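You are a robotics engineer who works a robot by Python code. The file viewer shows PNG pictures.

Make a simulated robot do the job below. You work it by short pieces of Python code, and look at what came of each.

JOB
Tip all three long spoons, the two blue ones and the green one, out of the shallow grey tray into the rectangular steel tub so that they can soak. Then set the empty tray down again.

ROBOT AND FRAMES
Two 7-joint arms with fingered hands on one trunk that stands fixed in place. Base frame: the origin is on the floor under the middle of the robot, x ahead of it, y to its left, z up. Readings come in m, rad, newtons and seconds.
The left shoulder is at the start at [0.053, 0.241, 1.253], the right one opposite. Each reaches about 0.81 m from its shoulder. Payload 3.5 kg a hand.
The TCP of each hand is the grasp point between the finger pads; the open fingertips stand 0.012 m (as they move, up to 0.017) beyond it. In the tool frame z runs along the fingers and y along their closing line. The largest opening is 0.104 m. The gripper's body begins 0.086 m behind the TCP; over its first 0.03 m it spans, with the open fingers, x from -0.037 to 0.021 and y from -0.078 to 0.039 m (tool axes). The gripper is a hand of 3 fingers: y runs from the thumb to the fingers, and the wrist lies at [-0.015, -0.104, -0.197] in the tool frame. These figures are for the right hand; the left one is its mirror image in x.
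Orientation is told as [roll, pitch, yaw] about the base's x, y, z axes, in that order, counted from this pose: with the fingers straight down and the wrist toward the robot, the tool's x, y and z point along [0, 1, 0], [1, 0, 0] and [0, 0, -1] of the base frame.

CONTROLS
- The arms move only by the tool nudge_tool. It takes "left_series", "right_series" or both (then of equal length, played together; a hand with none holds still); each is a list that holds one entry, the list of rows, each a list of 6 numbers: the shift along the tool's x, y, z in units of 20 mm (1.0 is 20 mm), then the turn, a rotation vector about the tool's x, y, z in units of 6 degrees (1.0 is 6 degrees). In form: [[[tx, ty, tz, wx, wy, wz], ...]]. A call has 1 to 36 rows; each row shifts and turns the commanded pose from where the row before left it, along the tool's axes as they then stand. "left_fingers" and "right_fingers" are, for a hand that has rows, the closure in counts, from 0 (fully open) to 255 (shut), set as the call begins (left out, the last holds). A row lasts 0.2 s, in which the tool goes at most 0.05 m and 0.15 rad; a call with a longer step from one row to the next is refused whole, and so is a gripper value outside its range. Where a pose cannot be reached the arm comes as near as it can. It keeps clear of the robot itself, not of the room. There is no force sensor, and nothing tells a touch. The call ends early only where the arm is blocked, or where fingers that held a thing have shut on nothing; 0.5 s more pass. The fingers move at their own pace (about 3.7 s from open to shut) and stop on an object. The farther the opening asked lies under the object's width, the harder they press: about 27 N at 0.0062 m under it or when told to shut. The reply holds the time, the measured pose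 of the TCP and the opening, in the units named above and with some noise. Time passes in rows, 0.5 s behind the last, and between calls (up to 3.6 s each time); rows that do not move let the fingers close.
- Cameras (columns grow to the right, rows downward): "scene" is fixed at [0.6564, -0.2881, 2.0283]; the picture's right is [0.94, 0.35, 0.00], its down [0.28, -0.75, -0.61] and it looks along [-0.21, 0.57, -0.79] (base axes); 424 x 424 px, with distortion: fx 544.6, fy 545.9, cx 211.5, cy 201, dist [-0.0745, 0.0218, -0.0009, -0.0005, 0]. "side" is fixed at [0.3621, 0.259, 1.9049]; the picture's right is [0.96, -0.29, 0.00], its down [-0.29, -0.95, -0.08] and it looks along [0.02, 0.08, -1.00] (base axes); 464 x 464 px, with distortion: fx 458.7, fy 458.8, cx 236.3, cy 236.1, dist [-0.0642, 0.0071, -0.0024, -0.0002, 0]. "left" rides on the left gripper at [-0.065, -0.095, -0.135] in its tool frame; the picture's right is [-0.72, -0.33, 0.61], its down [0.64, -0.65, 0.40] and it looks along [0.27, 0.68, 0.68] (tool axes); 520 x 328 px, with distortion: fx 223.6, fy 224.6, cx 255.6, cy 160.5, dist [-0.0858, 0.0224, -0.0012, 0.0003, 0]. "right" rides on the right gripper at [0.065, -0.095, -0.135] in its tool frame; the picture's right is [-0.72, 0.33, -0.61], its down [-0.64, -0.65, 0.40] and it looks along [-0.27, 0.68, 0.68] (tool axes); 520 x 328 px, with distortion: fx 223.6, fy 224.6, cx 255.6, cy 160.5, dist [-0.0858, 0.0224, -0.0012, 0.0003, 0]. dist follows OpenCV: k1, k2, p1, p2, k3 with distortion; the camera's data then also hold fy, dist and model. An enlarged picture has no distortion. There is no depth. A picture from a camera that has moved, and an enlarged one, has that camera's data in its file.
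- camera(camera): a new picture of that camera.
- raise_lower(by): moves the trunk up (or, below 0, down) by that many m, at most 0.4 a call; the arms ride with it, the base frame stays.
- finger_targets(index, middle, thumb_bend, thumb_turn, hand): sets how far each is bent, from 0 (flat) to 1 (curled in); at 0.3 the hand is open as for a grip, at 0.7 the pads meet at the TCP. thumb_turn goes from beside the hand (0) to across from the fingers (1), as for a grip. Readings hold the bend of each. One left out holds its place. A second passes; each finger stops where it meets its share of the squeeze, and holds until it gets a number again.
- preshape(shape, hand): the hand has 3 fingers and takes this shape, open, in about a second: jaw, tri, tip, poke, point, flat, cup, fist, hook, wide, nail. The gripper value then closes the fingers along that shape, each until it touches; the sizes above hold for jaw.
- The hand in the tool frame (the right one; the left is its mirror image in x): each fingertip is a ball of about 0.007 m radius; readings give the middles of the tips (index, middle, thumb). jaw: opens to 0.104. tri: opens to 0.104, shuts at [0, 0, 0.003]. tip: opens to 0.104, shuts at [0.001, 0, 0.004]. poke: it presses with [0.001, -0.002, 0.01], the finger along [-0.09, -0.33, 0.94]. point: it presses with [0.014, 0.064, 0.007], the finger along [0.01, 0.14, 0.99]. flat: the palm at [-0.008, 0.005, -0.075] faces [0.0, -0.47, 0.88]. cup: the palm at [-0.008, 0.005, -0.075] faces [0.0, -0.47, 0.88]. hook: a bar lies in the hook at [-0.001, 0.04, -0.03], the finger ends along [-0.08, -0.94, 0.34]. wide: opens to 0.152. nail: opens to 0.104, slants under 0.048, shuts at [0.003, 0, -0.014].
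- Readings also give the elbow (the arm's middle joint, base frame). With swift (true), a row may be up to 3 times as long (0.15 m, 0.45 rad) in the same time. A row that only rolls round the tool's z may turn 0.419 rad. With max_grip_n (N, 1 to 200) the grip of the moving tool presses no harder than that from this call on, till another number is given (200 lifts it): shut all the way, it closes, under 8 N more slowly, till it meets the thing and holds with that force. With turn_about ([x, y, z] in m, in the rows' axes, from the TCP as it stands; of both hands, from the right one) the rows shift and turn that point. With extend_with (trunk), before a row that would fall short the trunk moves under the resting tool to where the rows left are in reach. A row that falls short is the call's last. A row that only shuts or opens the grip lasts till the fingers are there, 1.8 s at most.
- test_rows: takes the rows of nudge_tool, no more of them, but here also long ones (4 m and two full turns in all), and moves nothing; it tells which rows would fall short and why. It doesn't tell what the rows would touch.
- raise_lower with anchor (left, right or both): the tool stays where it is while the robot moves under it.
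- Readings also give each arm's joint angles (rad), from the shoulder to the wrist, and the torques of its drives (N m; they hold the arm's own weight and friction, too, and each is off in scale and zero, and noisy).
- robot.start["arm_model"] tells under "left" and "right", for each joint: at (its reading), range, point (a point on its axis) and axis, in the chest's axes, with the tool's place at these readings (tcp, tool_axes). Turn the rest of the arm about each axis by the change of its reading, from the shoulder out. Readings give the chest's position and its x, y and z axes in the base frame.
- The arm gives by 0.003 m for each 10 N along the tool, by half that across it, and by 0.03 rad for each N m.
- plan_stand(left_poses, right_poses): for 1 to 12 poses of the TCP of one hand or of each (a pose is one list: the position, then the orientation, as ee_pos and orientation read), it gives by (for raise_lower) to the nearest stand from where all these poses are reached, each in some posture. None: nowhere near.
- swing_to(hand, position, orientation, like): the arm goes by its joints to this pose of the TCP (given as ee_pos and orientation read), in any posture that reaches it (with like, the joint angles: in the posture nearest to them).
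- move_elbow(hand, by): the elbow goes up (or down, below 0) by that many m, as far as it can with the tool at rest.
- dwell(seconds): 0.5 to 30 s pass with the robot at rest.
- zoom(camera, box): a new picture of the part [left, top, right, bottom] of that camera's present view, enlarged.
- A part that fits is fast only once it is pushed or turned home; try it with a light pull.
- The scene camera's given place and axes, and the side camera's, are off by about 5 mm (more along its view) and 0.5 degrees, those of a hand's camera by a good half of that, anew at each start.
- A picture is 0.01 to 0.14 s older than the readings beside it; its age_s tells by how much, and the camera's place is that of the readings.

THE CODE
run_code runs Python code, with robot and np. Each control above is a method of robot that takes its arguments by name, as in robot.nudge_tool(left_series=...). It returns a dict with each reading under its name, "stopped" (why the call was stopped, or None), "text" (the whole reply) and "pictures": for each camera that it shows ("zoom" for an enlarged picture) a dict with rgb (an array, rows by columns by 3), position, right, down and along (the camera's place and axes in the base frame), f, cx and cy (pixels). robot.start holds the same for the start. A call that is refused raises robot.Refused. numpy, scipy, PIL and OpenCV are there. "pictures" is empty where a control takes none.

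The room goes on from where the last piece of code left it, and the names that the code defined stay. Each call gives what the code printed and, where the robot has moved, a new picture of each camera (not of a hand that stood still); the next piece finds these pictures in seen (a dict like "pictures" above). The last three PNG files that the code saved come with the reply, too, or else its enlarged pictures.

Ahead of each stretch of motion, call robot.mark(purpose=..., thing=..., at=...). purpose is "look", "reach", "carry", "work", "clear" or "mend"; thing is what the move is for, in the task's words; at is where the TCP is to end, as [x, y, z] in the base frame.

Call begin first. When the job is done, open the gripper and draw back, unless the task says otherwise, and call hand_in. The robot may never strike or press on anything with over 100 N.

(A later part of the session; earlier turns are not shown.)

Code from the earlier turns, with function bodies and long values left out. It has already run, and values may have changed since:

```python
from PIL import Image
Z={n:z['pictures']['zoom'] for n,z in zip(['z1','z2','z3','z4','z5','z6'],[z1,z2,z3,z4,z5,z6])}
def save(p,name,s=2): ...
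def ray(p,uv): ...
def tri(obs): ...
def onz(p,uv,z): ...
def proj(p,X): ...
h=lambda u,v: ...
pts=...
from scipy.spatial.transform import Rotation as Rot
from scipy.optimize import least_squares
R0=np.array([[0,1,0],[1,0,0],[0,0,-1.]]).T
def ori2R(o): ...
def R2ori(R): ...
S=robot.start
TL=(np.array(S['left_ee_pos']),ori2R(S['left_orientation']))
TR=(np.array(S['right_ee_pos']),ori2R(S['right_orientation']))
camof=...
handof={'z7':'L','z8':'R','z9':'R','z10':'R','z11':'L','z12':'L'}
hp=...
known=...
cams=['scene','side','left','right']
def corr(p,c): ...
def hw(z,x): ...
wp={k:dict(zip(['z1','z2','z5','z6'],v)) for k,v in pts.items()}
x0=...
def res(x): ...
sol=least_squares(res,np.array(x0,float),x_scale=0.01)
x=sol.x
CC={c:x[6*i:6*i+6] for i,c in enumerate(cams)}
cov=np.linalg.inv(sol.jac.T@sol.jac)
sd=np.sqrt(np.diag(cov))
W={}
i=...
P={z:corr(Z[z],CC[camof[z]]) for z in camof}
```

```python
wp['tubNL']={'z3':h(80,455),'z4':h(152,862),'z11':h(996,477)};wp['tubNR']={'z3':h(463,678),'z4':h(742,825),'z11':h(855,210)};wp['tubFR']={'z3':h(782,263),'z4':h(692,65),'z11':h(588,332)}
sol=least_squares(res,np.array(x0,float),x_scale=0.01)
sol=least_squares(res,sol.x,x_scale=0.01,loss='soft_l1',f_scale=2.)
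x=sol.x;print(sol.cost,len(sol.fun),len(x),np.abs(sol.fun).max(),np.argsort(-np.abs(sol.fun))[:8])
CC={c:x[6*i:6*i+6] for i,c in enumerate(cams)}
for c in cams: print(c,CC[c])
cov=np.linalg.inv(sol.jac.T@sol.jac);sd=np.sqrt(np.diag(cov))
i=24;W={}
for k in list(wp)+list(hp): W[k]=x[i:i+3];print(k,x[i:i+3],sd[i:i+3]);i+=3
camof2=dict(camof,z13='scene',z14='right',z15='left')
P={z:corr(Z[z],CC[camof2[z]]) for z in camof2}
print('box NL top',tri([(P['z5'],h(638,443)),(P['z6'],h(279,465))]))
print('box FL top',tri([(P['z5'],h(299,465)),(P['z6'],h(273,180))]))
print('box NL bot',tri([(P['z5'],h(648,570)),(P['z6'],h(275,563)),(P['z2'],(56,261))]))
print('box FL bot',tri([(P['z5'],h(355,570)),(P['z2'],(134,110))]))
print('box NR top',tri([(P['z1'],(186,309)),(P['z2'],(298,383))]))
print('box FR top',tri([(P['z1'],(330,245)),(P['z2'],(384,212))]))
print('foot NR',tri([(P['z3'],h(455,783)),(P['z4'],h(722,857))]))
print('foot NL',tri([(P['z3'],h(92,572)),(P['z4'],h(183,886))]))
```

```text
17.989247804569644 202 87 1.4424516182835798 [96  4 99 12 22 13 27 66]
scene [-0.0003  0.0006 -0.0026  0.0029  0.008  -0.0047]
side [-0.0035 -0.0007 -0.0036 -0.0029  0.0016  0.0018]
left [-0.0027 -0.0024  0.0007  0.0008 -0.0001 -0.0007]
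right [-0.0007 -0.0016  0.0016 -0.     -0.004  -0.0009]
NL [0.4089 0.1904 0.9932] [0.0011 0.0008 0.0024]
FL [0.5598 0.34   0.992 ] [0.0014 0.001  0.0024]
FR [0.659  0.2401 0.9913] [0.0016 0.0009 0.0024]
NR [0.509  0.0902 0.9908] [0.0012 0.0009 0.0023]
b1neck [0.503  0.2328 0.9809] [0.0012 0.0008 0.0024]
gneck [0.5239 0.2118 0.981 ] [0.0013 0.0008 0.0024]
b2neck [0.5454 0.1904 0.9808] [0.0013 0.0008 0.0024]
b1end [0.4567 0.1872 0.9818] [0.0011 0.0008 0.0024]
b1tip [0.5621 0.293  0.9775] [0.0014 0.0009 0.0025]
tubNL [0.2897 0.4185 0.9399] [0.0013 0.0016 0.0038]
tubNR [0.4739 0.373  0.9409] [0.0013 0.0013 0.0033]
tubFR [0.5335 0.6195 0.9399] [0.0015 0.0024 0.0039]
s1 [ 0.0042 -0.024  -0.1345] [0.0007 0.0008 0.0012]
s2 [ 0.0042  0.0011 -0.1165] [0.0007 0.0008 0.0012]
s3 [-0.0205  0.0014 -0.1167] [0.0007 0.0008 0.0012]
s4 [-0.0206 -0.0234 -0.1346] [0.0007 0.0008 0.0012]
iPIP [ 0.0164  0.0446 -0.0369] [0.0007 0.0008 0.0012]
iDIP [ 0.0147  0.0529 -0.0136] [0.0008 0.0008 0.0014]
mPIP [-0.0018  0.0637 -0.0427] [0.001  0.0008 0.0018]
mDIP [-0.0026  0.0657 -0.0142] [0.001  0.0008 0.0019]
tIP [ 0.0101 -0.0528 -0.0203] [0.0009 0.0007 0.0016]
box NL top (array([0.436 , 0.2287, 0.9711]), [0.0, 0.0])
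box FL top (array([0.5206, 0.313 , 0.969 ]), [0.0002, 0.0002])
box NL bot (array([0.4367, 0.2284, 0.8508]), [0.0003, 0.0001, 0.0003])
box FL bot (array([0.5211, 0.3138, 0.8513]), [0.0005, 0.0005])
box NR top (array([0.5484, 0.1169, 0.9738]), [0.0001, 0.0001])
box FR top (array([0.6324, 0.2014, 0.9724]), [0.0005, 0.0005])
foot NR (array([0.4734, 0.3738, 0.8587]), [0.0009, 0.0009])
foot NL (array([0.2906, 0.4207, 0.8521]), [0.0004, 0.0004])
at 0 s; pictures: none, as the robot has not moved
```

```python
AM=S['arm_model']
def fk(side,q,chest=None):
    m=AM[side];cp,ca=chest if chest else (np.array(S['chest position']),np.array(S['chest axes']).T)
    R=np.eye(3);t=np.zeros(3);ptsj=[]
    for i in range(7):
        p=np.array(m['point'][i]);a=np.array(m['axis'][i]);a=a/np.linalg.norm(a)
        ptsj.append(cp+ca@(R@p+t))
        Ri=Rot.from_rotvec(a*(q[i]-m['at'][i])).as_matrix()
        t=t+R@(p-Ri@p);R=R@Ri
    return cp+ca@(R@np.array(m['tcp'])+t),ca@R@np.array(m['tool_axes']).T,np.array(ptsj)
def ik(side,p,R,q0,chest=None,w=0.002):
    lo,hi=np.array(AM[side]['range']).T
    def f(q):
        pp,RR,_=fk(side,q,chest)
        return np.r_[pp-p,0.2*Rot.from_matrix(RR@R.T).as_rotvec(),w*(q-q0)]
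    s=least_squares(f,np.clip(q0,lo+1e-3,hi-1e-3),bounds=(lo,hi))
    return s.x,np.linalg.norm(s.fun[:6])
d2r=np.pi/180
def trayR(yaw,roll=0,pitch=0):  # columns a,l,n ; pitch>0 far end down
    return Rot.from_euler('ZYX',[yaw*d2r,pitch*d2r,roll*d2r]).as_matrix()
def gripR(p):
    c,s=np.cos(p*d2r),np.sin(p*d2r)
    return np.array([[0,1,0],[s,0,c],[c,0,-s]]).T
trayC=np.array([0.5342,0.2152,0.971]);YAW=44.9
tubC=(W['tubNL']+W['tubFR'])/2;dv=W['tubFR']-W['tubNR'];print(tubC,np.degrees(np.arctan2(dv[1],dv[0])),np.linalg.norm(dv),np.linalg.norm(W['tubNL']-W['tubNR']))
G=np.array([-0.089,0,0.003])
pg=trayC+trayR(YAW)@G;Rg=trayR(YAW)@gripR(20)
print(pg,R2ori(Rg))
qL=np.array(S['left_joint angles'])
rng=np.random.default_rng(0)
lo,hi=np.array(AM['left']['range']).T
for i in range(14):
    q,e=ik('left',pg,Rg,qL if i==0 else rng.uniform(lo,hi))
    if e<0.002: print(q,round(e,4),fk('left',q)[2][3])
print(robot.plan_stand(left_poses=[list(pg)+list(R2ori(Rg))])['text'])
print(robot.plan_stand(right_poses=[list(pg)+list(R2ori(Rg))])['text'])
for sgn in(-1,1):
  for yaw in (60,76):
    ps=[]
    for roll in (0,45,90,130):
        Rt=trayR(yaw,sgn*roll);lip=np.array([0,-sgn*0.07,0.02])
        c=np.r_[tubC[:2],0.98 if roll<60 else 0.955]-Rt@lip
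        ps.append(list(c+Rt@G)+list(R2ori(Rt@gripR(20))))
    print(sgn,yaw,'L',robot.plan_stand(left_poses=ps)['text'],'R',robot.plan_stand(right_poses=ps)['text'])
```

```text
[0.4116 0.519  0.9399] 76.41078503585598 0.2536465011398286 0.18978976340797798
[0.4712 0.1524 0.974 ] [-0.     -1.2217  0.7837]
[ 0.5584  0.1647 -1.2939  1.5148 -1.3731 -2.007   1.5055] 0.0001 [0.1971 0.262  0.9874]
[ 0.5585  0.1642 -1.2941  1.5135  1.7682  2.0071 -1.6351] 0.0001 [0.1971 0.2618 0.9874]
[-0.0325 -0.4014 -0.355   1.5152 -2.3289 -1.162   1.7406] 0.0001 [0.0471 0.1127 0.9786]
[ 0.5308  0.1566 -1.2573  1.515  -1.4058 -1.9768  1.4995] 0.0001 [0.1907 0.2598 0.9838]
[-0.0324 -0.4014 -0.355   1.5149 -2.3291 -1.1623  1.7408] 0.0001 [0.0471 0.1127 0.9786]
by: 0.0
by: 0.0
-1 60 L by: 0.0 R by: None
-1 76 L by: -0.1 R by: None
1 60 L by: 0.0 R by: None
1 76 L by: 0.0 R by: None
at 0 s; pictures: scene, side
```

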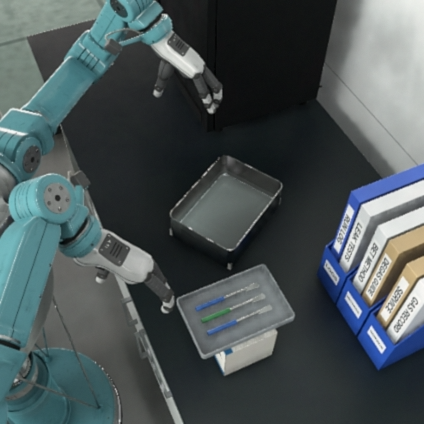

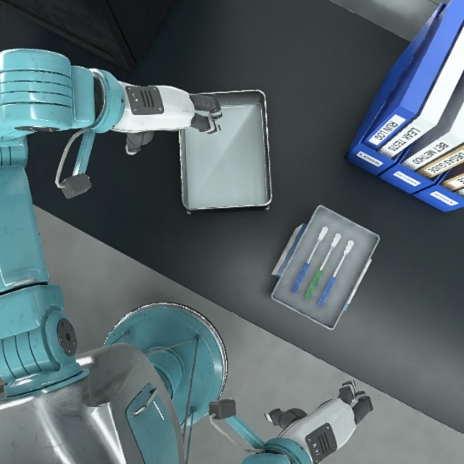

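```python
PS={c:corr(S['pictures'][c],CC[c]) for c in cams}
print('table edge',onz(PS['side'],(35,205),0.851),onz(PS['side'],(464,433),0.851))
print('binders',onz(PS['side'],(346,158),0.851),onz(PS['side'],(444,212),0.851),'cabinet',onz(PS['side'],(130,70),0.851))
def rows_from(p0,R0_,poses):
    rows=[];p,R=np.array(p0),R0_
    for pn,Rn in poses:
        rows.append(list(R.T@(pn-p)/0.02)+list(Rot.from_matrix(R.T@Rn).as_rotvec()/(6*d2r)))
        p,R=pn,Rn
    return [[float(v) for v in r] for r in rows]
def pourpose(yaw,roll,sgn,lipz,gp=20,off=0,pitch=0):
    Rt=trayR(yaw,sgn*roll,pitch);lip=np.array([0,-sgn*0.07,0.02])
    c=np.r_[tubC[:2],lipz]+trayR(yaw)[:,1]*off-Rt@lip
    return c+Rt@G,Rt@gripR(gp)
a=trayR(YAW)[:,0]
for gp in (20,):
  Rg=trayR(YAW)@gripR(gp)
  for sgn in(-1,1):
    for yaw in (60,70):
        poses=[(np.array([0.40,0.22,1.12]),trayR(25)@gripR(45)),(pg-0.05*a+[0,0,0.005],Rg),(pg,Rg),(pg+[0,0,0.04],Rg)]
        poses+=[pourpose(yaw,r,sgn,z,gp) for r,z in[(0,1.03),(30,0.99),(60,0.965),(90,0.955),(110,0.955),(130,0.955),(150,0.965)]]
        print(gp,sgn,yaw,robot.test_rows(left_series=[rows_from(*TL,poses)])['text'])
        q=qL
        for p,R in poses:
            q,e=ik('left',p,R,q);J=fk('left',q)[2];print('   ',q.round(2),round(e,4),J[3].round(3),J[5].round(3))
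```

```text
table edge [-0.0477  0.5448  0.851 ] [ 0.7534 -0.2529  0.851 ]
binders [0.6847 0.4382 0.851 ] [0.8681 0.2486 0.851 ] cabinet [0.2561 0.7938 0.851 ]
20 -1 60 left hand would fall short: row 1, 2, 3, 4, 5, 6, 7, 8, 9, 10, 11 (row 1: joint 4 at its end (1 is at the shoulder); short by 0.196 m and 0.576 rad; another posture of the arm reaches the last pose; with extend_with the robot looks for a place from which the rows are in reach)
left fingertips at the last pose, as now bent (base frame): [[0.304, 0.503, 0.971], [0.318, 0.497, 0.962], [0.336, 0.438, 1.063]]
    [-1.03  2.57  0.97  2.51  0.64 -2.01  2.32] 0.0592 [0.3   0.384 1.355] [0.265 0.142 1.22 ]
    [-1.15  2.57  0.71  2.49  0.2  -1.91  2.41] 0.1954 [0.31  0.389 1.317] [0.259 0.173 1.146]
    [-1.15  2.57  0.65  2.4   0.18 -1.88  2.43] 0.1763 [0.31  0.39  1.316] [0.282 0.182 1.131]
    [-1.15  2.57  0.72  2.42  0.18 -1.98  2.37] 0.1591 [0.31  0.388 1.318] [0.279 0.171 1.144]
    [-1.15  2.57  0.28  2.16  0.51 -2.01  2.88] 0.0786 [0.307 0.398 1.31 ] [0.313 0.269 1.062]
    [-1.15  2.32  0.44  2.2   0.35 -2.01  3.  ] 0.1041 [0.266 0.452 1.298] [0.317 0.279 1.084]
    [-1.15  1.78  0.51  2.46 -0.19 -2.01  3.  ] 0.1284 [0.134 0.532 1.254] [0.24  0.318 1.109]
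    [ 0.06  0.56 -0.5   2.08 -1.17 -2.01  2.96] 0.0001 [0.071 0.389 0.991] [0.298 0.227 1.01 ]
    [-0.1  -0.4   0.25  2.19 -1.54 -0.96  3.  ] 0.005 [0.027 0.129 0.973] [0.278 0.239 1.029]
    [-0.14 -0.4   0.32  2.34 -1.17 -0.95  3.  ] 0.0245 [0.017 0.13  0.973] [0.25  0.262 1.056]
    [-0.15 -0.4   0.46  2.46 -0.76 -0.94  3.  ] 0.0414 [0.012 0.134 0.973] [0.219 0.292 1.074]
20 -1 70 left hand would fall short: row 1, 2, 3, 4, 5, 6, 7, 8, 9, 10, 11 (row 1: joint 4 at its end (1 is at the shoulder); short by 0.196 m and 0.576 rad; another posture of the arm reaches the last pose; with extend_with the robot looks for a place from which the rows are in reach)
left fingertips at the last pose, as now bent (base frame): [[0.309, 0.485, 0.971], [0.323, 0.481, 0.962], [0.351, 0.426, 1.063]]
    [-1.03  2.57  0.97  2.51  0.64 -2.01  2.32] 0.0592 [0.3   0.384 1.355] [0.265 0.142 1.22 ]
    [-1.15  2.57  0.71  2.49  0.2  -1.91  2.41] 0.1954 [0.31  0.389 1.317] [0.259 0.173 1.146]
    [-1.15  2.57  0.65  2.4   0.18 -1.88  2.43] 0.1763 [0.31  0.39  1.316] [0.282 0.182 1.131]
    [-1.15  2.57  0.72  2.42  0.18 -1.98  2.37] 0.1591 [0.31  0.388 1.318] [0.279 0.171 1.144]
    [-1.15  2.57  0.37  2.07  0.66 -2.01  2.81] 0.0807 [0.308 0.395 1.311] [0.349 0.258 1.071]
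    [-1.15  2.57  0.49  1.96  0.8  -2.01  3.  ] 0.1043 [0.309 0.393 1.313] [0.387 0.244 1.089]
    [-1.15  1.9   0.64  2.35  0.09 -2.01  3.  ] 0.1491 [0.168 0.52  1.268] [0.289 0.314 1.124]
    [ 0.17  0.36 -0.41  1.9  -1.31 -2.01  2.88] 0.0001 [0.103 0.336 0.97 ] [0.35  0.211 1.01 ]
    [ 0.02 -0.21  0.08  2.06 -1.57 -1.39  3.  ] 0.0128 [0.063 0.178 0.957] [0.328 0.22  1.038]
    [ 0.01 -0.4   0.25  2.27 -1.35 -1.18  3.  ] 0.0406 [0.059 0.129 0.972] [0.293 0.243 1.074]
    [-0.   -0.4   0.37  2.43 -0.99 -1.17  3.  ] 0.0648 [0.054 0.131 0.971] [0.257 0.274 1.101]
20 1 60 left hand would fall short: row 1, 2, 3, 4, 5, 6, 7, 8, 9, 10, 11 (row 1: joint 4 at its end (1 is at the shoulder); short by 0.196 m and 0.576 rad; another posture of the arm reaches the last pose; with extend_with the robot looks for a place from which the rows are in reach)
left fingertips at the last pose, as now bent (base frame): [[0.441, 0.424, 0.965], [0.455, 0.418, 0.973], [0.378, 0.414, 1.063]]
    [-1.03  2.57  0.97  2.51  0.64 -2.01  2.32] 0.0592 [0.3   0.384 1.355] [0.265 0.142 1.22 ]
    [-1.15  2.57  0.71  2.49  0.2  -1.91  2.41] 0.1954 [0.31  0.389 1.317] [0.259 0.173 1.146]
    [-1.15  2.57  0.65  2.4   0.18 -1.88  2.43] 0.1763 [0.31  0.39  1.316] [0.282 0.182 1.131]
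    [-1.15  2.57  0.72  2.42  0.18 -1.98  2.37] 0.1591 [0.31  0.388 1.318] [0.279 0.171 1.144]
    [-0.33  0.99 -0.52  2.24 -1.3  -1.97  1.75] 0.0001 [0.003 0.484 1.081] [0.183 0.293 0.982]
    [-0.33  1.09 -0.59  2.29 -1.24 -1.91  1.29] 0.0 [0.013 0.5   1.104] [0.172 0.299 0.991]
    [-0.22  1.14 -0.64  2.35 -1.1  -1.83  0.74] 0.0 [0.032 0.506 1.111] [0.184 0.292 1.015]
    [-0.02  1.09 -0.71  2.38 -0.9  -1.77  0.13] 0.0 [0.059 0.499 1.097] [0.215 0.274 1.04 ]
    [ 0.14  1.02 -0.76  2.35 -0.76 -1.79 -0.29] 0.0 [0.083 0.486 1.08 ] [0.243 0.258 1.051]
    [ 0.28  0.93 -0.83  2.27 -0.65 -1.84 -0.66] 0.0 [0.11  0.469 1.064] [0.272 0.241 1.051]
    [ 0.4   0.86 -0.9   2.18 -0.56 -1.92 -0.99] 0.0 [0.137 0.453 1.055] [0.3   0.226 1.049]
20 1 70 left hand would fall short: row 1, 2, 3, 4, 5, 6, 7, 8, 9, 10, 11 (row 1: joint 4 at its end (1 is at the shoulder); short by 0.196 m and 0.576 rad; another posture of the arm reaches the last pose; with extend_with the robot looks for a place from which the rows are in reach)
left fingertips at the last pose, as now bent (base frame): [[0.457, 0.431, 0.965], [0.472, 0.427, 0.973], [0.397, 0.41, 1.063]]
    [-1.03  2.57  0.97  2.51  0.64 -2.01  2.32] 0.0592 [0.3   0.384 1.355] [0.265 0.142 1.22 ]
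    [-1.15  2.57  0.71  2.49  0.2  -1.91  2.41] 0.1954 [0.31  0.389 1.317] [0.259 0.173 1.146]
    [-1.15  2.57  0.65  2.4   0.18 -1.88  2.43] 0.1763 [0.31  0.39  1.316] [0.282 0.182 1.131]
    [-1.15  2.57  0.72  2.42  0.18 -1.98  2.37] 0.1591 [0.31  0.388 1.318] [0.279 0.171 1.144]
    [-1.07  2.57  0.12  2.31  0.83 -2.01  3.  ] 0.0939 [0.299 0.401 1.329] [0.274 0.288 1.074]
    [-1.08  2.57  0.04  2.38  0.65 -2.01  2.67] 0.0796 [0.299 0.403 1.325] [0.245 0.298 1.072]
    [-1.08  2.57  0.1   2.38  0.54 -2.01  2.04] 0.0602 [0.3   0.402 1.326] [0.252 0.285 1.076]
    [-1.13  2.57  0.24  2.32  0.52 -2.01  1.41] 0.0321 [0.305 0.398 1.314] [0.273 0.261 1.072]
    [-1.15  2.57  0.35  2.28  0.55 -1.99  1.01] 0.0189 [0.307 0.396 1.311] [0.29  0.243 1.077]
    [-1.15  2.57  0.42  2.2   0.63 -1.87  0.6 ] 0.0233 [0.308 0.394 1.312] [0.318 0.236 1.082]
    [-1.15  2.57  0.48  2.12  0.73 -1.77  0.21] 0.0303 [0.309 0.393 1.313] [0.343 0.23  1.088]
at 0 s; pictures: scene, side
```

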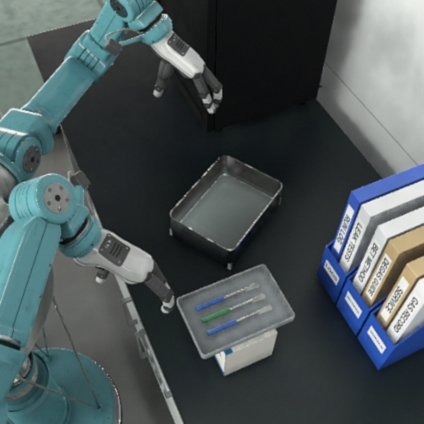

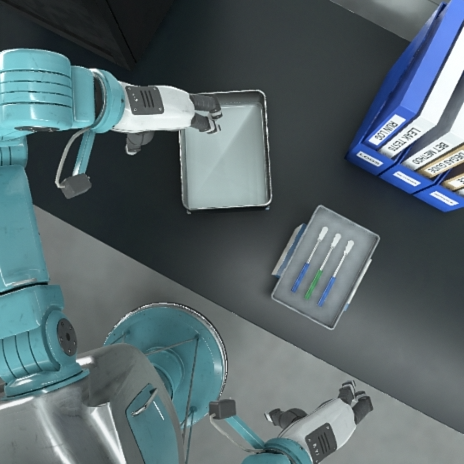

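```python
def handpt(obs):
    f=lambda X:np.concatenate([proj(P[z],hw(z,X))[0]-h(*uv) for z,uv in obs.items()])
    s=least_squares(f,[0,0,-0.05]);return s.x,np.abs(s.fun).max().round(1)
print('tMCP',handpt({'z10':(465,420),'z11':(500,420),'z7':(203,395)}))
print('tCMC',handpt({'z10':(715,255),'z11':(258,255),'z7':(240,270),'z9':(300,560)}))
print('iMCP',handpt({'z7':(487,405),'z12':(595,390),'z9':(640,400)}))
print('mMCP',handpt({'z7':(530,335),'z12':(585,250),'z9':(720,520),'z8':(530,440)}))
import time
def optpath(q0,pT,RT,qguess,N=10,marg=0.1):
    Q=np.linspace(q0,qguess,N+1)[1:]
    def f(v):
        Q=np.vstack([q0,v.reshape(N,7)]);F=[fkc(tuple(q)) for q in Q];r=[]
        for i in range(N):
            r+=list(F[i+1][0]-F[i][0])+list(0.15*(F[i+1][1]-F[i][1]).ravel()/1.414)+list(0.1*(Q[i+1]-Q[i]))
        for i in range(1,N+1): r.append(2*max(0,0.22-F[i][2][3][1]))
        r+=list(20*(F[-1][0]-pT))+list(3*(F[-1][1]-RT).ravel())
        return np.array(r)
    s=least_squares(f,np.clip(Q,lo+marg+1e-3,hi-marg-1e-3).ravel(),bounds=(np.tile(lo+marg,N),np.tile(hi-marg,N)),max_nfev=60)
    return np.vstack([q0,s.x.reshape(N,7)]),s.cost
from functools import lru_cache
@lru_cache(maxsize=2000)
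def fkc(q): return fk('left',q)
gp=22;Rg=trayR(YAW)@gripR(gp);ppre=pg-0.05*a+[0,0,0.005]
paths=[]
for qg in ([0.4,0.1,-1.1,1.5,-1.55,-1.85,1.5],[0.4,0.1,-1.1,1.5,1.6,1.85,-1.64]):
    t=time.time();Q,c=optpath(qL,ppre,Rg,np.array(qg));print(c,time.time()-t);paths.append(Q)
    for q in Q:
        p,R,J=fk('left',q);print('  ',q.round(2),p.round(3),np.degrees(R2ori(R)).round(0),J[3].round(2),J[5].round(2))
    poses=[fk('left',q)[:2] for q in Q[1:]]+[(pg,Rg)]
    print(robot.test_rows(left_series=[rows_from(*TL,poses)])['text'])
```

```text
tMCP (array([ 0.0017, -0.0417, -0.049 ]), np.float64(1.1))
tCMC (array([ 0.0092, -0.0287, -0.0978]), np.float64(10.9))
iMCP (array([ 0.0124,  0.0321, -0.0758]), np.float64(2.6))
mMCP (array([-0.0088,  0.0364, -0.0792]), np.float64(6.0))
0.05607919071237005 1.2208504676818848
   [ 0.16  1.54  0.9   1.94  1.66 -1.87  0.36] [0.33  0.461 1.294] [ 0.  0. -0.] [0.07 0.54 1.27] [0.23 0.48 1.49]
   [ 0.2   1.4   0.67  1.92  1.36 -1.87  0.47] [0.361 0.508 1.217] [-1.  5. 17.] [0.08 0.54 1.22] [0.27 0.5  1.42]
   [ 0.25  1.25  0.46  1.89  1.06 -1.88  0.58] [0.38  0.54  1.137] [ 2.  9. 31.] [0.09 0.53 1.18] [0.31 0.51 1.35]
   [ 0.3   1.11  0.25  1.86  0.73 -1.89  0.69] [0.391 0.554 1.06 ] [ 8. 10. 44.] [0.11 0.51 1.13] [0.35 0.5  1.27]
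   [ 0.34  0.95  0.05  1.83  0.4  -1.91  0.79] [0.401 0.549 0.992] [15.  6. 54.] [0.12 0.49 1.09] [0.38 0.46 1.2 ]
   [ 0.37  0.8  -0.15  1.79  0.06 -1.91  0.9 ] [0.414 0.526 0.939] [22. -2. 59.] [0.14 0.45 1.06] [0.41 0.4  1.12]
   [ 0.39  0.65 -0.35  1.74 -0.28 -1.91  1.01] [0.429 0.485 0.904] [ 26. -13.  58.] [0.15 0.41 1.03] [0.41 0.33 1.06]
   [ 0.39  0.5  -0.55  1.69 -0.61 -1.91  1.13] [0.446 0.426 0.889] [ 27. -26.  54.] [0.16 0.37 1.  ] [0.41 0.24 1.01]
   [ 0.39  0.36 -0.74  1.64 -0.94 -1.89  1.25] [0.463 0.347 0.895] [ 25. -40.  48.] [0.16 0.33 0.98] [0.38 0.15 0.97]
   [ 0.38  0.22 -0.93  1.58 -1.26 -1.87  1.36] [0.469 0.247 0.921] [ 18. -54.  41.] [0.16 0.28 0.97] [0.34 0.07 0.95]
   [ 0.32  0.02 -1.1   1.56 -1.66 -1.85  1.41] [0.436 0.118 0.979] [  0. -68.  44.] [0.14 0.22 0.96] [ 0.27 -0.03  0.96]
every row is in reach
left fingertips at the last pose, as now bent (base frame): [[0.492, 0.165, 1.027], [0.481, 0.178, 1.027], [0.456, 0.138, 0.919]]
0.03446869151669309 0.3454625606536865
   [ 0.16  1.54  0.9   1.94  1.66 -1.87  0.36] [0.33  0.461 1.294] [ 0.  0. -0.] [0.07 0.54 1.27] [0.23 0.48 1.49]
   [ 0.06  1.3   0.96  2.11  1.58 -1.65  0.26] [0.364 0.435 1.253] [ -2. -13.  -8.] [0.07 0.54 1.19] [0.22 0.48 1.42]
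   [-0.06  1.06  0.95  2.25  1.49 -1.36  0.11] [0.392 0.407 1.213] [ -3. -27. -14.] [0.05 0.51 1.12] [0.22 0.48 1.34]
   [-0.19  0.82  0.86  2.34  1.41 -1.01 -0.09] [0.414 0.378 1.174] [ -2. -40. -18.] [0.02 0.48 1.07] [0.22 0.46 1.26]
   [-0.31  0.62  0.67  2.38  1.34 -0.63 -0.34] [0.429 0.346 1.137] [  0. -53. -19.] [-0.02  0.43  1.03] [0.23 0.43 1.17]
   [-0.37  0.47  0.4   2.36  1.3  -0.25 -0.63] [0.439 0.312 1.102] [  1. -65. -15.] [-0.04  0.39  1.01] [0.23 0.38 1.09]
   [-0.38  0.36  0.08  2.31  1.27  0.14 -0.92] [0.444 0.275 1.07 ] [ -2. -72.  -3.] [-0.05  0.35  0.99] [0.23 0.31 1.03]
   [-0.31  0.28 -0.24  2.2   1.25  0.53 -1.19] [0.447 0.237 1.043] [-10. -75.  17.] [-0.03  0.32  0.97] [0.23 0.22 0.99]
   [-0.17  0.19 -0.53  2.04  1.25  0.93 -1.41] [0.447 0.197 1.018] [-13. -74.  33.] [0.   0.28 0.96] [0.24 0.13 0.97]
   [ 0.02  0.09 -0.78  1.83  1.29  1.34 -1.59] [0.443 0.157 0.997] [ -9. -71.  41.] [0.05 0.25 0.95] [0.25 0.05 0.96]
   [ 0.24 -0.04 -0.99  1.56  1.39  1.75 -1.72] [0.436 0.117 0.979] [  0. -68.  45.] [0.11 0.2  0.96] [ 0.27 -0.03  0.96]
left hand would fall short: row 9 (row 9: the arm would meet the robot's body; short by 0.023 m and 0.105 rad; another posture of the arm reaches the last pose; with extend_with the robot looks for a place from which the rows are in reach)
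left fingertips at the last pose, as now bent (base frame): [[0.492, 0.165, 1.027], [0.481, 0.178, 1.027], [0.456, 0.138, 0.919]]
at 0 s; pictures: scene, side
```

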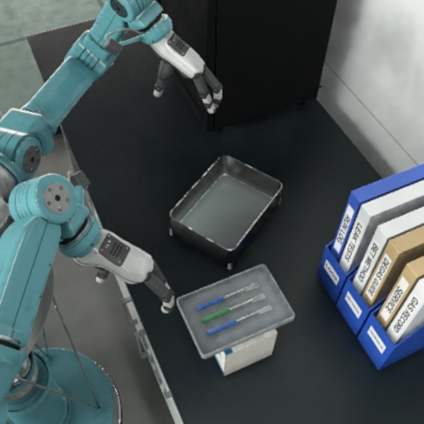

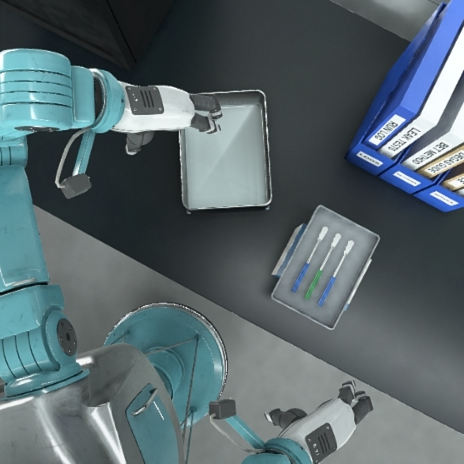

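```python
from scipy.interpolate import CubicSpline, PchipInterpolator
def sample(fn,vmax=0.035,wmax=0.10,ease=True,n=None):
    s=np.linspace(0,1,400);F=[fn(u) for u in s]
    c=[0]
    for i in range(399):
        c.append(c[-1]+max(np.linalg.norm(F[i+1][0]-F[i][0])/vmax,Rot.from_matrix(F[i][1].T@F[i+1][1]).magnitude()/wmax))
    c=np.array(c)
    N=n or int(np.ceil(c[-1]*(1.25 if ease else 1)))
    u=np.arange(1,N+1)/N
    if ease:
        tt=np.linspace(0,1,500);v=np.minimum(1,np.minimum(tt,1-tt)/0.2);cs=np.cumsum(v);u=np.interp(u,tt,cs/cs[-1])
    return [fn(np.interp(k*c[-1],c,s)) for k in u]
def spline(keys):
    K=np.array(keys,float)
    d=np.r_[0,np.cumsum(np.sqrt((np.diff(K[:,:3],axis=0)**2).sum(1)+(0.002*np.diff(K[:,3:],axis=0))[:,:].__pow__(2).sum(1)))];d/=d[-1]
    return PchipInterpolator(d,K)
def approach(keys):
    sp=spline(keys)
    def fn(u):
        v=sp(u);return v[:3],trayR(v[3])@gripR(v[4])
    return fn
res_={}
for gp in (14,18):
  G=np.array([-0.092,0,0.003]);pg=trayC+trayR(YAW)@G;Rg=trayR(YAW)@gripR(gp);ppre=pg-0.045*a+[0,0,0.008]
  for name,mid in {'A':[[0.42,0.37,1.19,-5,48],[0.45,0.23,1.11,15,25],[0.435,0.125,1.04,38,gp+2]],
                 'B':[[0.44,0.39,1.2,10,55],[0.48,0.25,1.11,28,32],[0.445,0.125,1.04,42,gp+4]],
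                 'C':[[0.45,0.40,1.2,-5,50],[0.50,0.25,1.11,10,25],[0.45,0.12,1.04,35,gp+2]]}.items():
    keys=[list(TL[0])+[0,90]]+mid+[list(ppre)+[YAW,gp]]
    poses=sample(approach(keys),0.04,0.12)
    n=len(poses)
    poses+=[(pg,Rg),(pg+[0,0,0.05],Rg)]
    print(gp,name,n,robot.test_rows(left_series=[rows_from(*TL,poses)])['text'].split('\n')[0])
```

```text
14 A 20 left hand would fall short: row 8, 9, 10, 11, 12, 13, 14, 15, 16, 17, 18, 19, 20 (row 8: joint 4 at its end (1 is at the shoulder); short by 0.004 m and 0.017 rad; another posture of the arm reaches the last pose; with extend_with the robot looks for a place from which the rows are in reach)
14 B 19 left hand would fall short: row 8, 9, 10, 11, 12, 13, 14, 15, 16, 17, 18, 19 (row 8: joint 4 at its end (1 is at the shoulder); short by 0.027 m and 0.087 rad; another posture of the arm reaches the last pose; with extend_with the robot looks for a place from which the rows are in reach)
14 C 21 every row is in reach
18 A 20 left hand would fall short: row 9, 10, 11, 12, 13, 14, 15, 16, 17, 18, 19, 20 (row 9: joint 4 at its end (1 is at the shoulder); short by 0.036 m and 0.122 rad; another posture of the arm reaches the last pose; with extend_with the robot looks for a place from which the rows are in reach)
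18 B 19 left hand would fall short: row 8, 9, 10, 11, 12, 13, 14, 15, 16, 17, 18, 19 (row 8: joint 4 at its end (1 is at the shoulder); short by 0.028 m and 0.105 rad; another posture of the arm reaches the last pose; with extend_with the robot looks for a place from which the rows are in reach)
18 C 21 every row is in reach
at 0 s; pictures: scene, side
```

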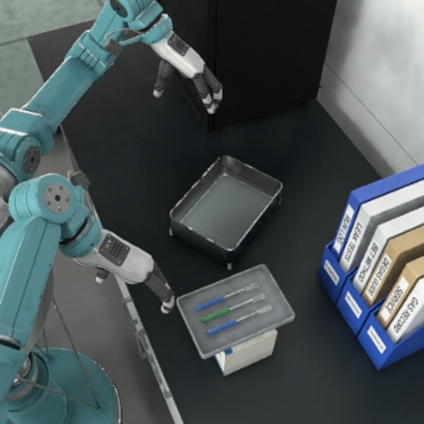

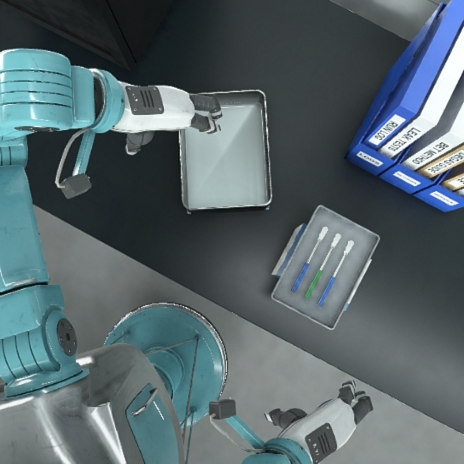

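```python
tubYaw=76.3
boxes={'tray':(trayC+[0,0,0.01],trayR(YAW),np.array([0.106,0.071,0.0105])),
'box':(np.array([0.5344,0.215,0.911]),trayR(YAW),np.array([0.06,0.08,0.06])),
'tub':(np.r_[tubC[:2],0.896],trayR(tubYaw),np.array([0.128,0.096,0.045])),
'table':(np.array([0.25,0.25,0.451])+0.5*a,trayR(YAW),np.array([0.5,1.5,0.4])),
'rhand':(np.array([0.38,0.06,1.39]),np.eye(3),np.array([0.11,0.09,0.14]))}
def hand_spheres(op):
    y=op/2+0.008
    return {'thumb':([0,-y,0.003],0.009),'tip':([0.003,y,0.004],0.016),'tIP':([0,-0.75*y-0.007,-0.02],0.011),'tMCP':([0,-0.45*y-0.016,-0.05],0.015),'palm':([0.008,0.01,-0.09],0.03),'base':([0.008,-0.04,-0.12],0.04),'ring':([0.015,-0.07,-0.155],0.045),'wrist':([0.015,-0.104,-0.197],0.055),'cam':([-0.068,-0.1,-0.14],0.028)}
def sdf(b,X):
    c,R,hh=b;d=np.abs(R.T@(X-c))-hh
    return np.linalg.norm(np.maximum(d,0))+min(d.max(),0)
def clear(poses,op,names=None):
    out={}
    for bn in names or boxes:
        out[bn]=min((round(float(sdf(boxes[bn],p+R@np.array(c))-r),3),i,sn) for i,(p,R) in enumerate(poses) for sn,(c,r) in hand_spheres(op).items())
    return out
gp=15
G=np.array([-0.092,0,0.003]);pg=trayC+trayR(YAW)@G;Rg=trayR(YAW)@gripR(gp);ppre=pg-0.045*a+[0,0,0.008]
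mid=[[0.45,0.40,1.2,-5,50],[0.495,0.25,1.115,10,25],[0.445,0.125,1.05,35,gp+2]]
keys=[list(TL[0])+[0,90]]+mid+[list(ppre)+[YAW,gp]]
app=sample(approach(keys),0.04,0.12)
print(len(app),clear(sample(approach(keys),0.01,0.03),0.05))
for sgn in(-1,1):
    for yaw in (62,72):
        poses=app+[(pg,Rg),(pg+[0,0,0.05],Rg)]
        pp=[pourpose(yaw,r,sgn,z,gp,off) for r,z,off in[(0,1.04,-0.04 if sgn>0 else 0),(30,0.99,-0.02),(60,0.965,0),(90,0.955,0),(110,0.955,0),(130,0.955,0),(150,0.965,0),(90,0.96,0),(30,1.0,-0.03)]]
        poses=poses+pp+[(pg+[0,0,0.05],Rg),(pg,Rg),(ppre,Rg)]
        print(sgn,yaw,len(poses),robot.test_rows(left_series=[rows_from(*TL,poses)])['text'].split('\n')[0])
        print(clear(pp,0.005,['box','tub','table']))
```

```text
21 {'tray': (0.012, 81, 'tip'), 'box': (0.061, 81, 'tip'), 'tub': (0.175, 44, 'thumb'), 'table': (0.089, 82, 'thumb'), 'rhand': (0.088, 54, 'palm')}
-1 62 35 left hand would fall short: row 28, 29, 30, 31 (row 28: the arm would meet the robot's body; short by 0.006 m and 0.087 rad; another posture of the arm reaches the last pose; with extend_with the robot looks for a place from which the rows are in reach)
{'box': (-0.007, 0, 'cam'), 'tub': (0.02, 6, 'palm'), 'table': (0.054, 1, 'wrist')}
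-1 72 35 left hand would fall short: row 28, 29, 30, 31 (row 28: joint 7 at its end (1 is at the shoulder); short by 0.008 m and 0.122 rad; another posture of the arm reaches the last pose; with extend_with the robot looks for a place from which the rows are in reach)
{'box': (-0.036, 0, 'cam'), 'tub': (0.03, 6, 'palm'), 'table': (0.054, 1, 'wrist')}
1 62 35 every row is in reach
{'box': (0.07, 6, 'palm'), 'tub': (0.048, 1, 'tMCP'), 'table': (0.045, 1, 'cam')}
1 72 35 every row is in reach
{'box': (0.047, 6, 'palm'), 'tub': (0.043, 6, 'palm'), 'table': (0.045, 1, 'cam')}
at 0 s; pictures: scene, side
```

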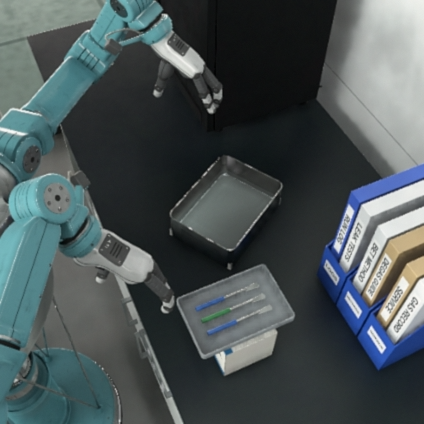

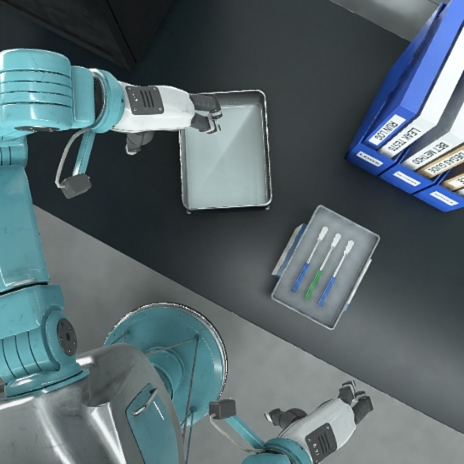

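```python
cmd=[TL[0].copy(),TL[1].copy()]
def go(poses,**kw):
    global cmd,last
    last=robot.nudge_tool(left_series=[rows_from(*cmd,poses)],**kw)
    cmd=[poses[-1][0].copy(),poses[-1][1].copy()]
    print(last['text'])
    pm=np.array(last['left_ee_pos']);Rm=ori2R(last['left_orientation'])
    print('stopped',last['stopped'],'err',pm-cmd[0],np.degrees(Rot.from_matrix(Rm@cmd[1].T).as_rotvec()))
    return last
robot.mark(purpose='reach',thing='shallow grey tray',at=[float(v) for v in pg])
r=go(app,left_fingers=130)
```

```text
t: 5.6
left_ee_pos: [0.4352, 0.1177, 0.9826]
left_orientation: [-0.014, -1.311, 0.792]
left_opening: 0.051
left_shape: jaw
left_bend: [0.5, 0.5, 0.5, 1.0]
left_fingertips: [[-0.006, 0.0332, 0.0036], [0.0108, 0.0323, 0.0041], [-0.0001, -0.0346, 0.0035]]
left_joint angles: [0.265, -0.023, -1.018, 1.463, -1.831, -1.777, 1.485]
left_joint torques: [6.66, -4.66, 1.57, 4.83, -0.76, 0.16, 0.04]
left_elbow: [0.1194, 0.2096, 0.9597]
right_ee_pos: [0.4063, 0.0555, 1.2635]
right_orientation: [0.002, 0.0, 0.0]
right_opening: 0.1037
right_shape: jaw
right_bend: [0.3, 0.3, 0.3, 0.97]
right_fingertips: [[0.0044, 0.0583, 0.0036], [-0.0113, 0.0586, 0.0044], [0.0001, -0.0592, 0.0014]]
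right_joint angles: [2.11, 0.056, -1.311, 1.688, -1.745, 1.836, -1.559]
right_joint torques: [9.61, 2.7, 3.83, -2.68, -0.58, 0.01, 0.03]
right_elbow: [0.3237, -0.2307, 1.3921]
left joints allow a turn about the tool's z of: [2.793, -0.175]
trunk travel left (down, up): [-0.349, 0.405]
chest position: [0.0345, -0.0007, 1.255]
chest axes: [[0.9958, 0.0, -0.0918], [0.0, 1.0, 0.0], [0.0918, 0.0, 0.9958]]
stopped None err [-0.002  -0.0008  0.0006] [-0.0645 -0.2276 -0.2968]
at 6 s; pictures: scene, left, side
```

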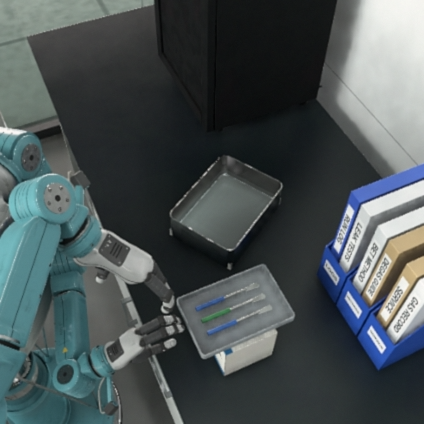

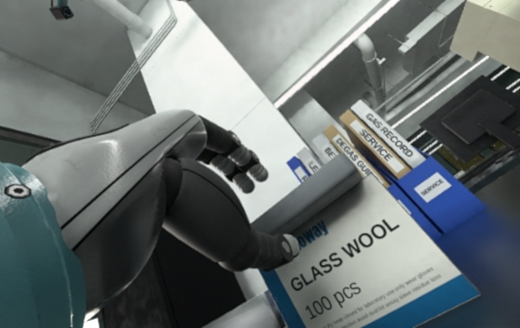

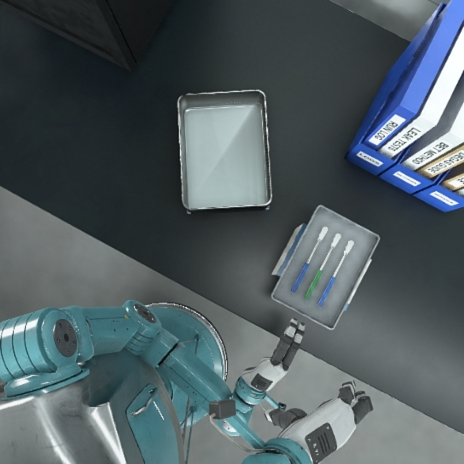

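```python
from PIL import ImageDraw
def zoomc(c,b):
    return corr(robot.zoom(camera=c,box=b)['pictures']['zoom'],CC[c])
def overlay(p,name,segs=[],dots=[],s=2):
    im=Image.fromarray(p['rgb']);im=im.resize((im.width*s,im.height*s),Image.LANCZOS);d=ImageDraw.Draw(im)
    for A,B in segs:
        uv=(proj(p,np.linspace(A,B,12))+.5)*s-.5;d.line([tuple(x) for x in uv],fill=(255,0,0),width=1)
    for X,rad in dots:
        u,v=(proj(p,X)[0]+.5)*s-.5;rr=rad*p['f']*s/((X-p['position'])@p['along']);d.ellipse([u-rr,v-rr,u+rr,v+rr],outline=(255,255,0))
    im.save(name)
def traysegs(c,R):
    segs=[];C=[(-1,-1),(-1,1),(1,1),(1,-1)]
    for i in range(4):
        f=lambda k,z:c+R@np.array([C[k%4][0]*0.106,C[k%4][1]*0.0707,z])
        segs+=[(f(i,0),f(i+1,0)),(f(i,0.02),f(i+1,0.02)),(f(i,0),f(i,0.02))]
    return segs
def tips(r):
    pm=np.array(r['left_ee_pos']);Rm=ori2R(r['left_orientation']);return [(pm+Rm@np.array(t),0.007) for t in r['left_fingertips']]
A1=zoomc('left',[180,105,380,280]);A2=zoomc('side',[250,270,350,370]);A3=zoomc('scene',[125,280,235,390]);A4=zoomc('right',[60,150,200,270])
for p,n in[(A1,'a.png'),(A2,'b.png'),(A3,'c.png')]: overlay(p,n,traysegs(trayC,trayR(YAW)),tips(r))
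```

```text
at 6 s; pictures: a.png, b.png, c.png
```

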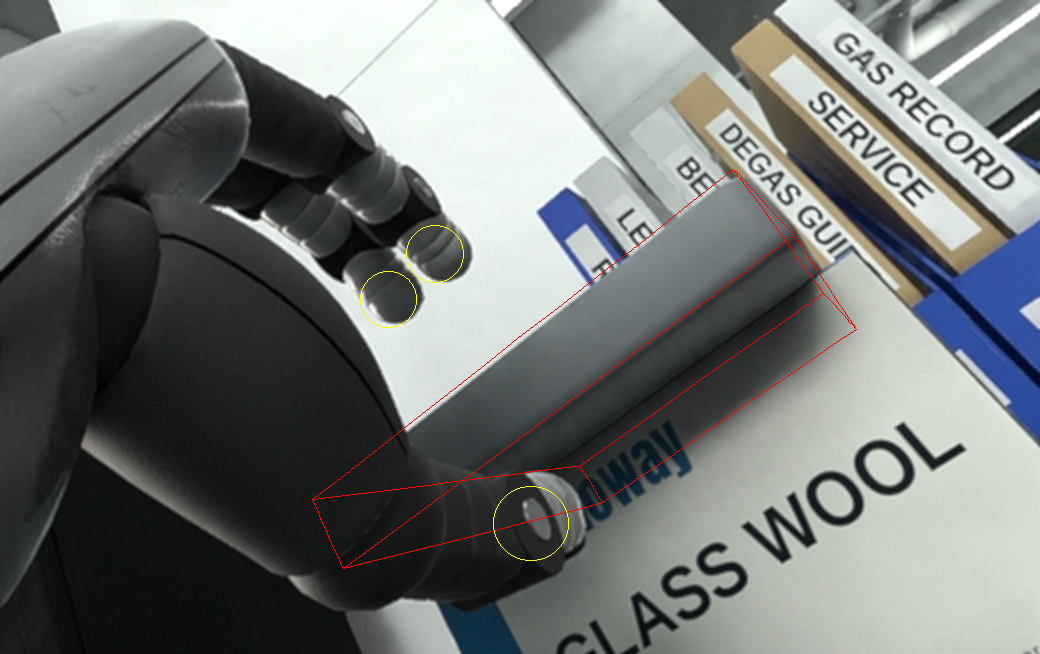

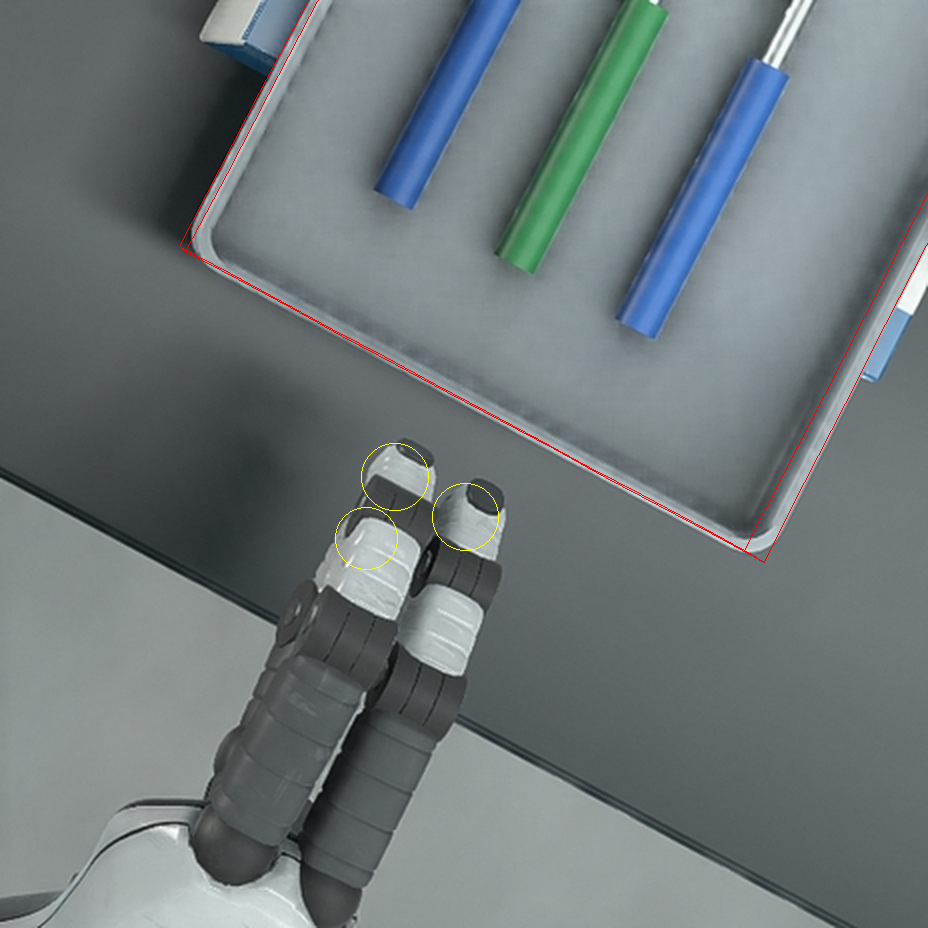

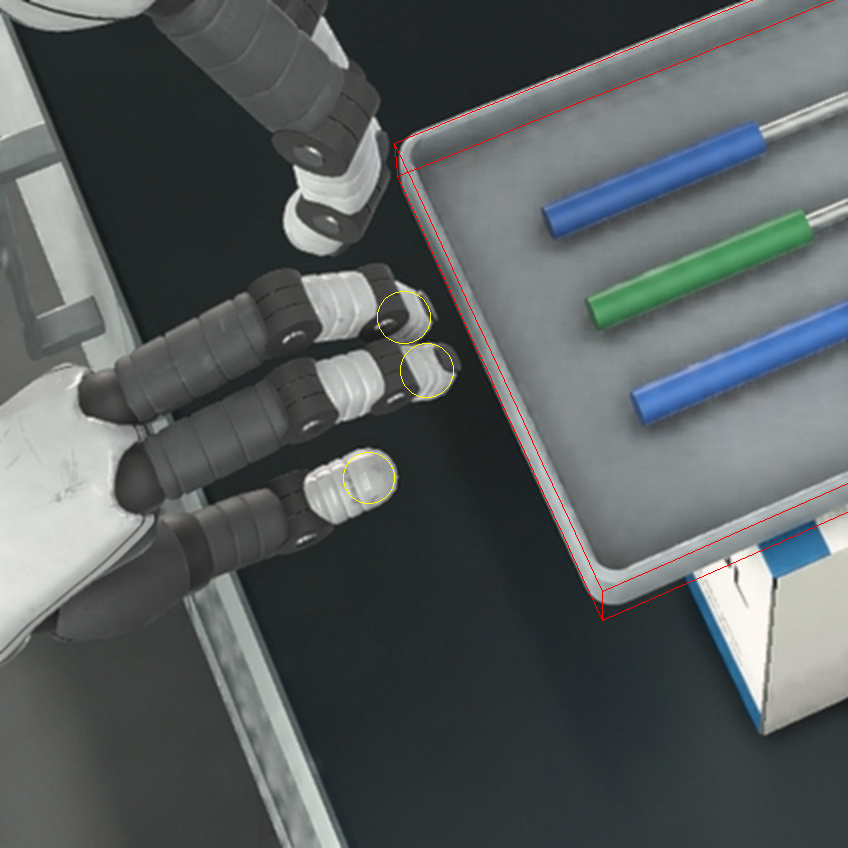

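```python
def toolpt(r,obs,xfix=None):
    pm=np.array(r['left_ee_pos']);Rm=ori2R(r['left_orientation'])
    f=lambda X:np.concatenate([proj(p,pm+Rm@X)[0]-h(*uv) for p,uv in obs]+([[1000*(X[0]-xfix)]] if xfix is not None else []))
    s=least_squares(f,[0,0,-0.03]);return s.x,np.abs(s.fun).max().round(1)
print('iPIP',toolpt(r,[(A1,(352,123)),(A3,(307,424))]))
print('iDIP',toolpt(r,[(A1,(423,188)),(A3,(396,398))]))
print('itip',toolpt(r,[(A1,(442,252)),(A3,(428,372)),(A2,(472,515))]))
print('tIP',toolpt(r,[(A1,(537,520)),(A3,(307,536))]))
print('ttip',toolpt(r,[(A3,(367,477))],0))
print('mPIP',toolpt(r,[(A3,(295,337))],0.0018))
print('mDIP',toolpt(r,[(A3,(387,323))],0.0026))
print('iMCP',toolpt(r,[(A3,(135,478)),(A2,(330,890))]))
print('mMCP',toolpt(r,[(A3,(100,398)),(A2,(235,845))]))
Rt=trayR(YAW)
for uv in [(393,198),(515,264),(636,329)]: print('spoon end',Rt.T@(onz(A2,h(*uv),0.979)-trayC))
print('inner wall',Rt.T@(onz(A2,h(470,395),0.99)-trayC),'outer',Rt.T@(onz(A2,h(463,408),0.99)-trayC))
for X,_ in tips(r): print(Rt.T@(X-trayC))
# rim and bottom height on the end wall from the hand camera
for uv in [(600,283),(650,348)]:
    o,d=ray(A1,h(*uv));o=Rt.T@(o-trayC);d=Rt.T@d;print(o+d*(-0.106-o[0])/d[0])
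o,d=ray(A1,h(700,362));o=Rt.T@(o-trayC);d=Rt.T@d;print('box edge',o+d*(-0.06-o[0])/d[0])
save(A1,'a.png');save(A4,'b.png')
```

```text
iPIP (array([-0.0172,  0.0431, -0.0356]), np.float64(2.8))
iDIP (array([-0.0153,  0.04  , -0.0097]), np.float64(2.0))
itip (array([-0.0071,  0.0332,  0.0044]), np.float64(1.6))
tIP (array([-0.0096, -0.0424, -0.0156]), np.float64(2.7))
ttip (array([ 0.    , -0.0339,  0.0028]), np.float64(0.0))
mPIP (array([ 0.0018,  0.0569, -0.0356]), np.float64(0.0))
mDIP (array([ 0.0026,  0.0487, -0.0077]), np.float64(0.0))
iMCP (array([-0.0127,  0.0336, -0.0792]), np.float64(2.9))
mMCP (array([ 0.0093,  0.0372, -0.0811]), np.float64(3.3))
spoon end [-0.0742  0.0347  0.008 ]
spoon end [-0.0744  0.0044  0.008 ]
spoon end [-0.0744 -0.0257  0.008 ]
inner wall [-0.1042  0.0018  0.019 ] outer [-0.1074  0.0019  0.019 ]
[-0.127  -0.0051  0.0428]
[-0.1266  0.0117  0.0417]
[-0.1445  0.0006 -0.0227]
[-0.106  -0.03    0.0183]
[-0.106  -0.0305 -0.0012]
box edge [-0.06   -0.0312 -0.0021]
at 6 s; pictures: a.png, b.png
```

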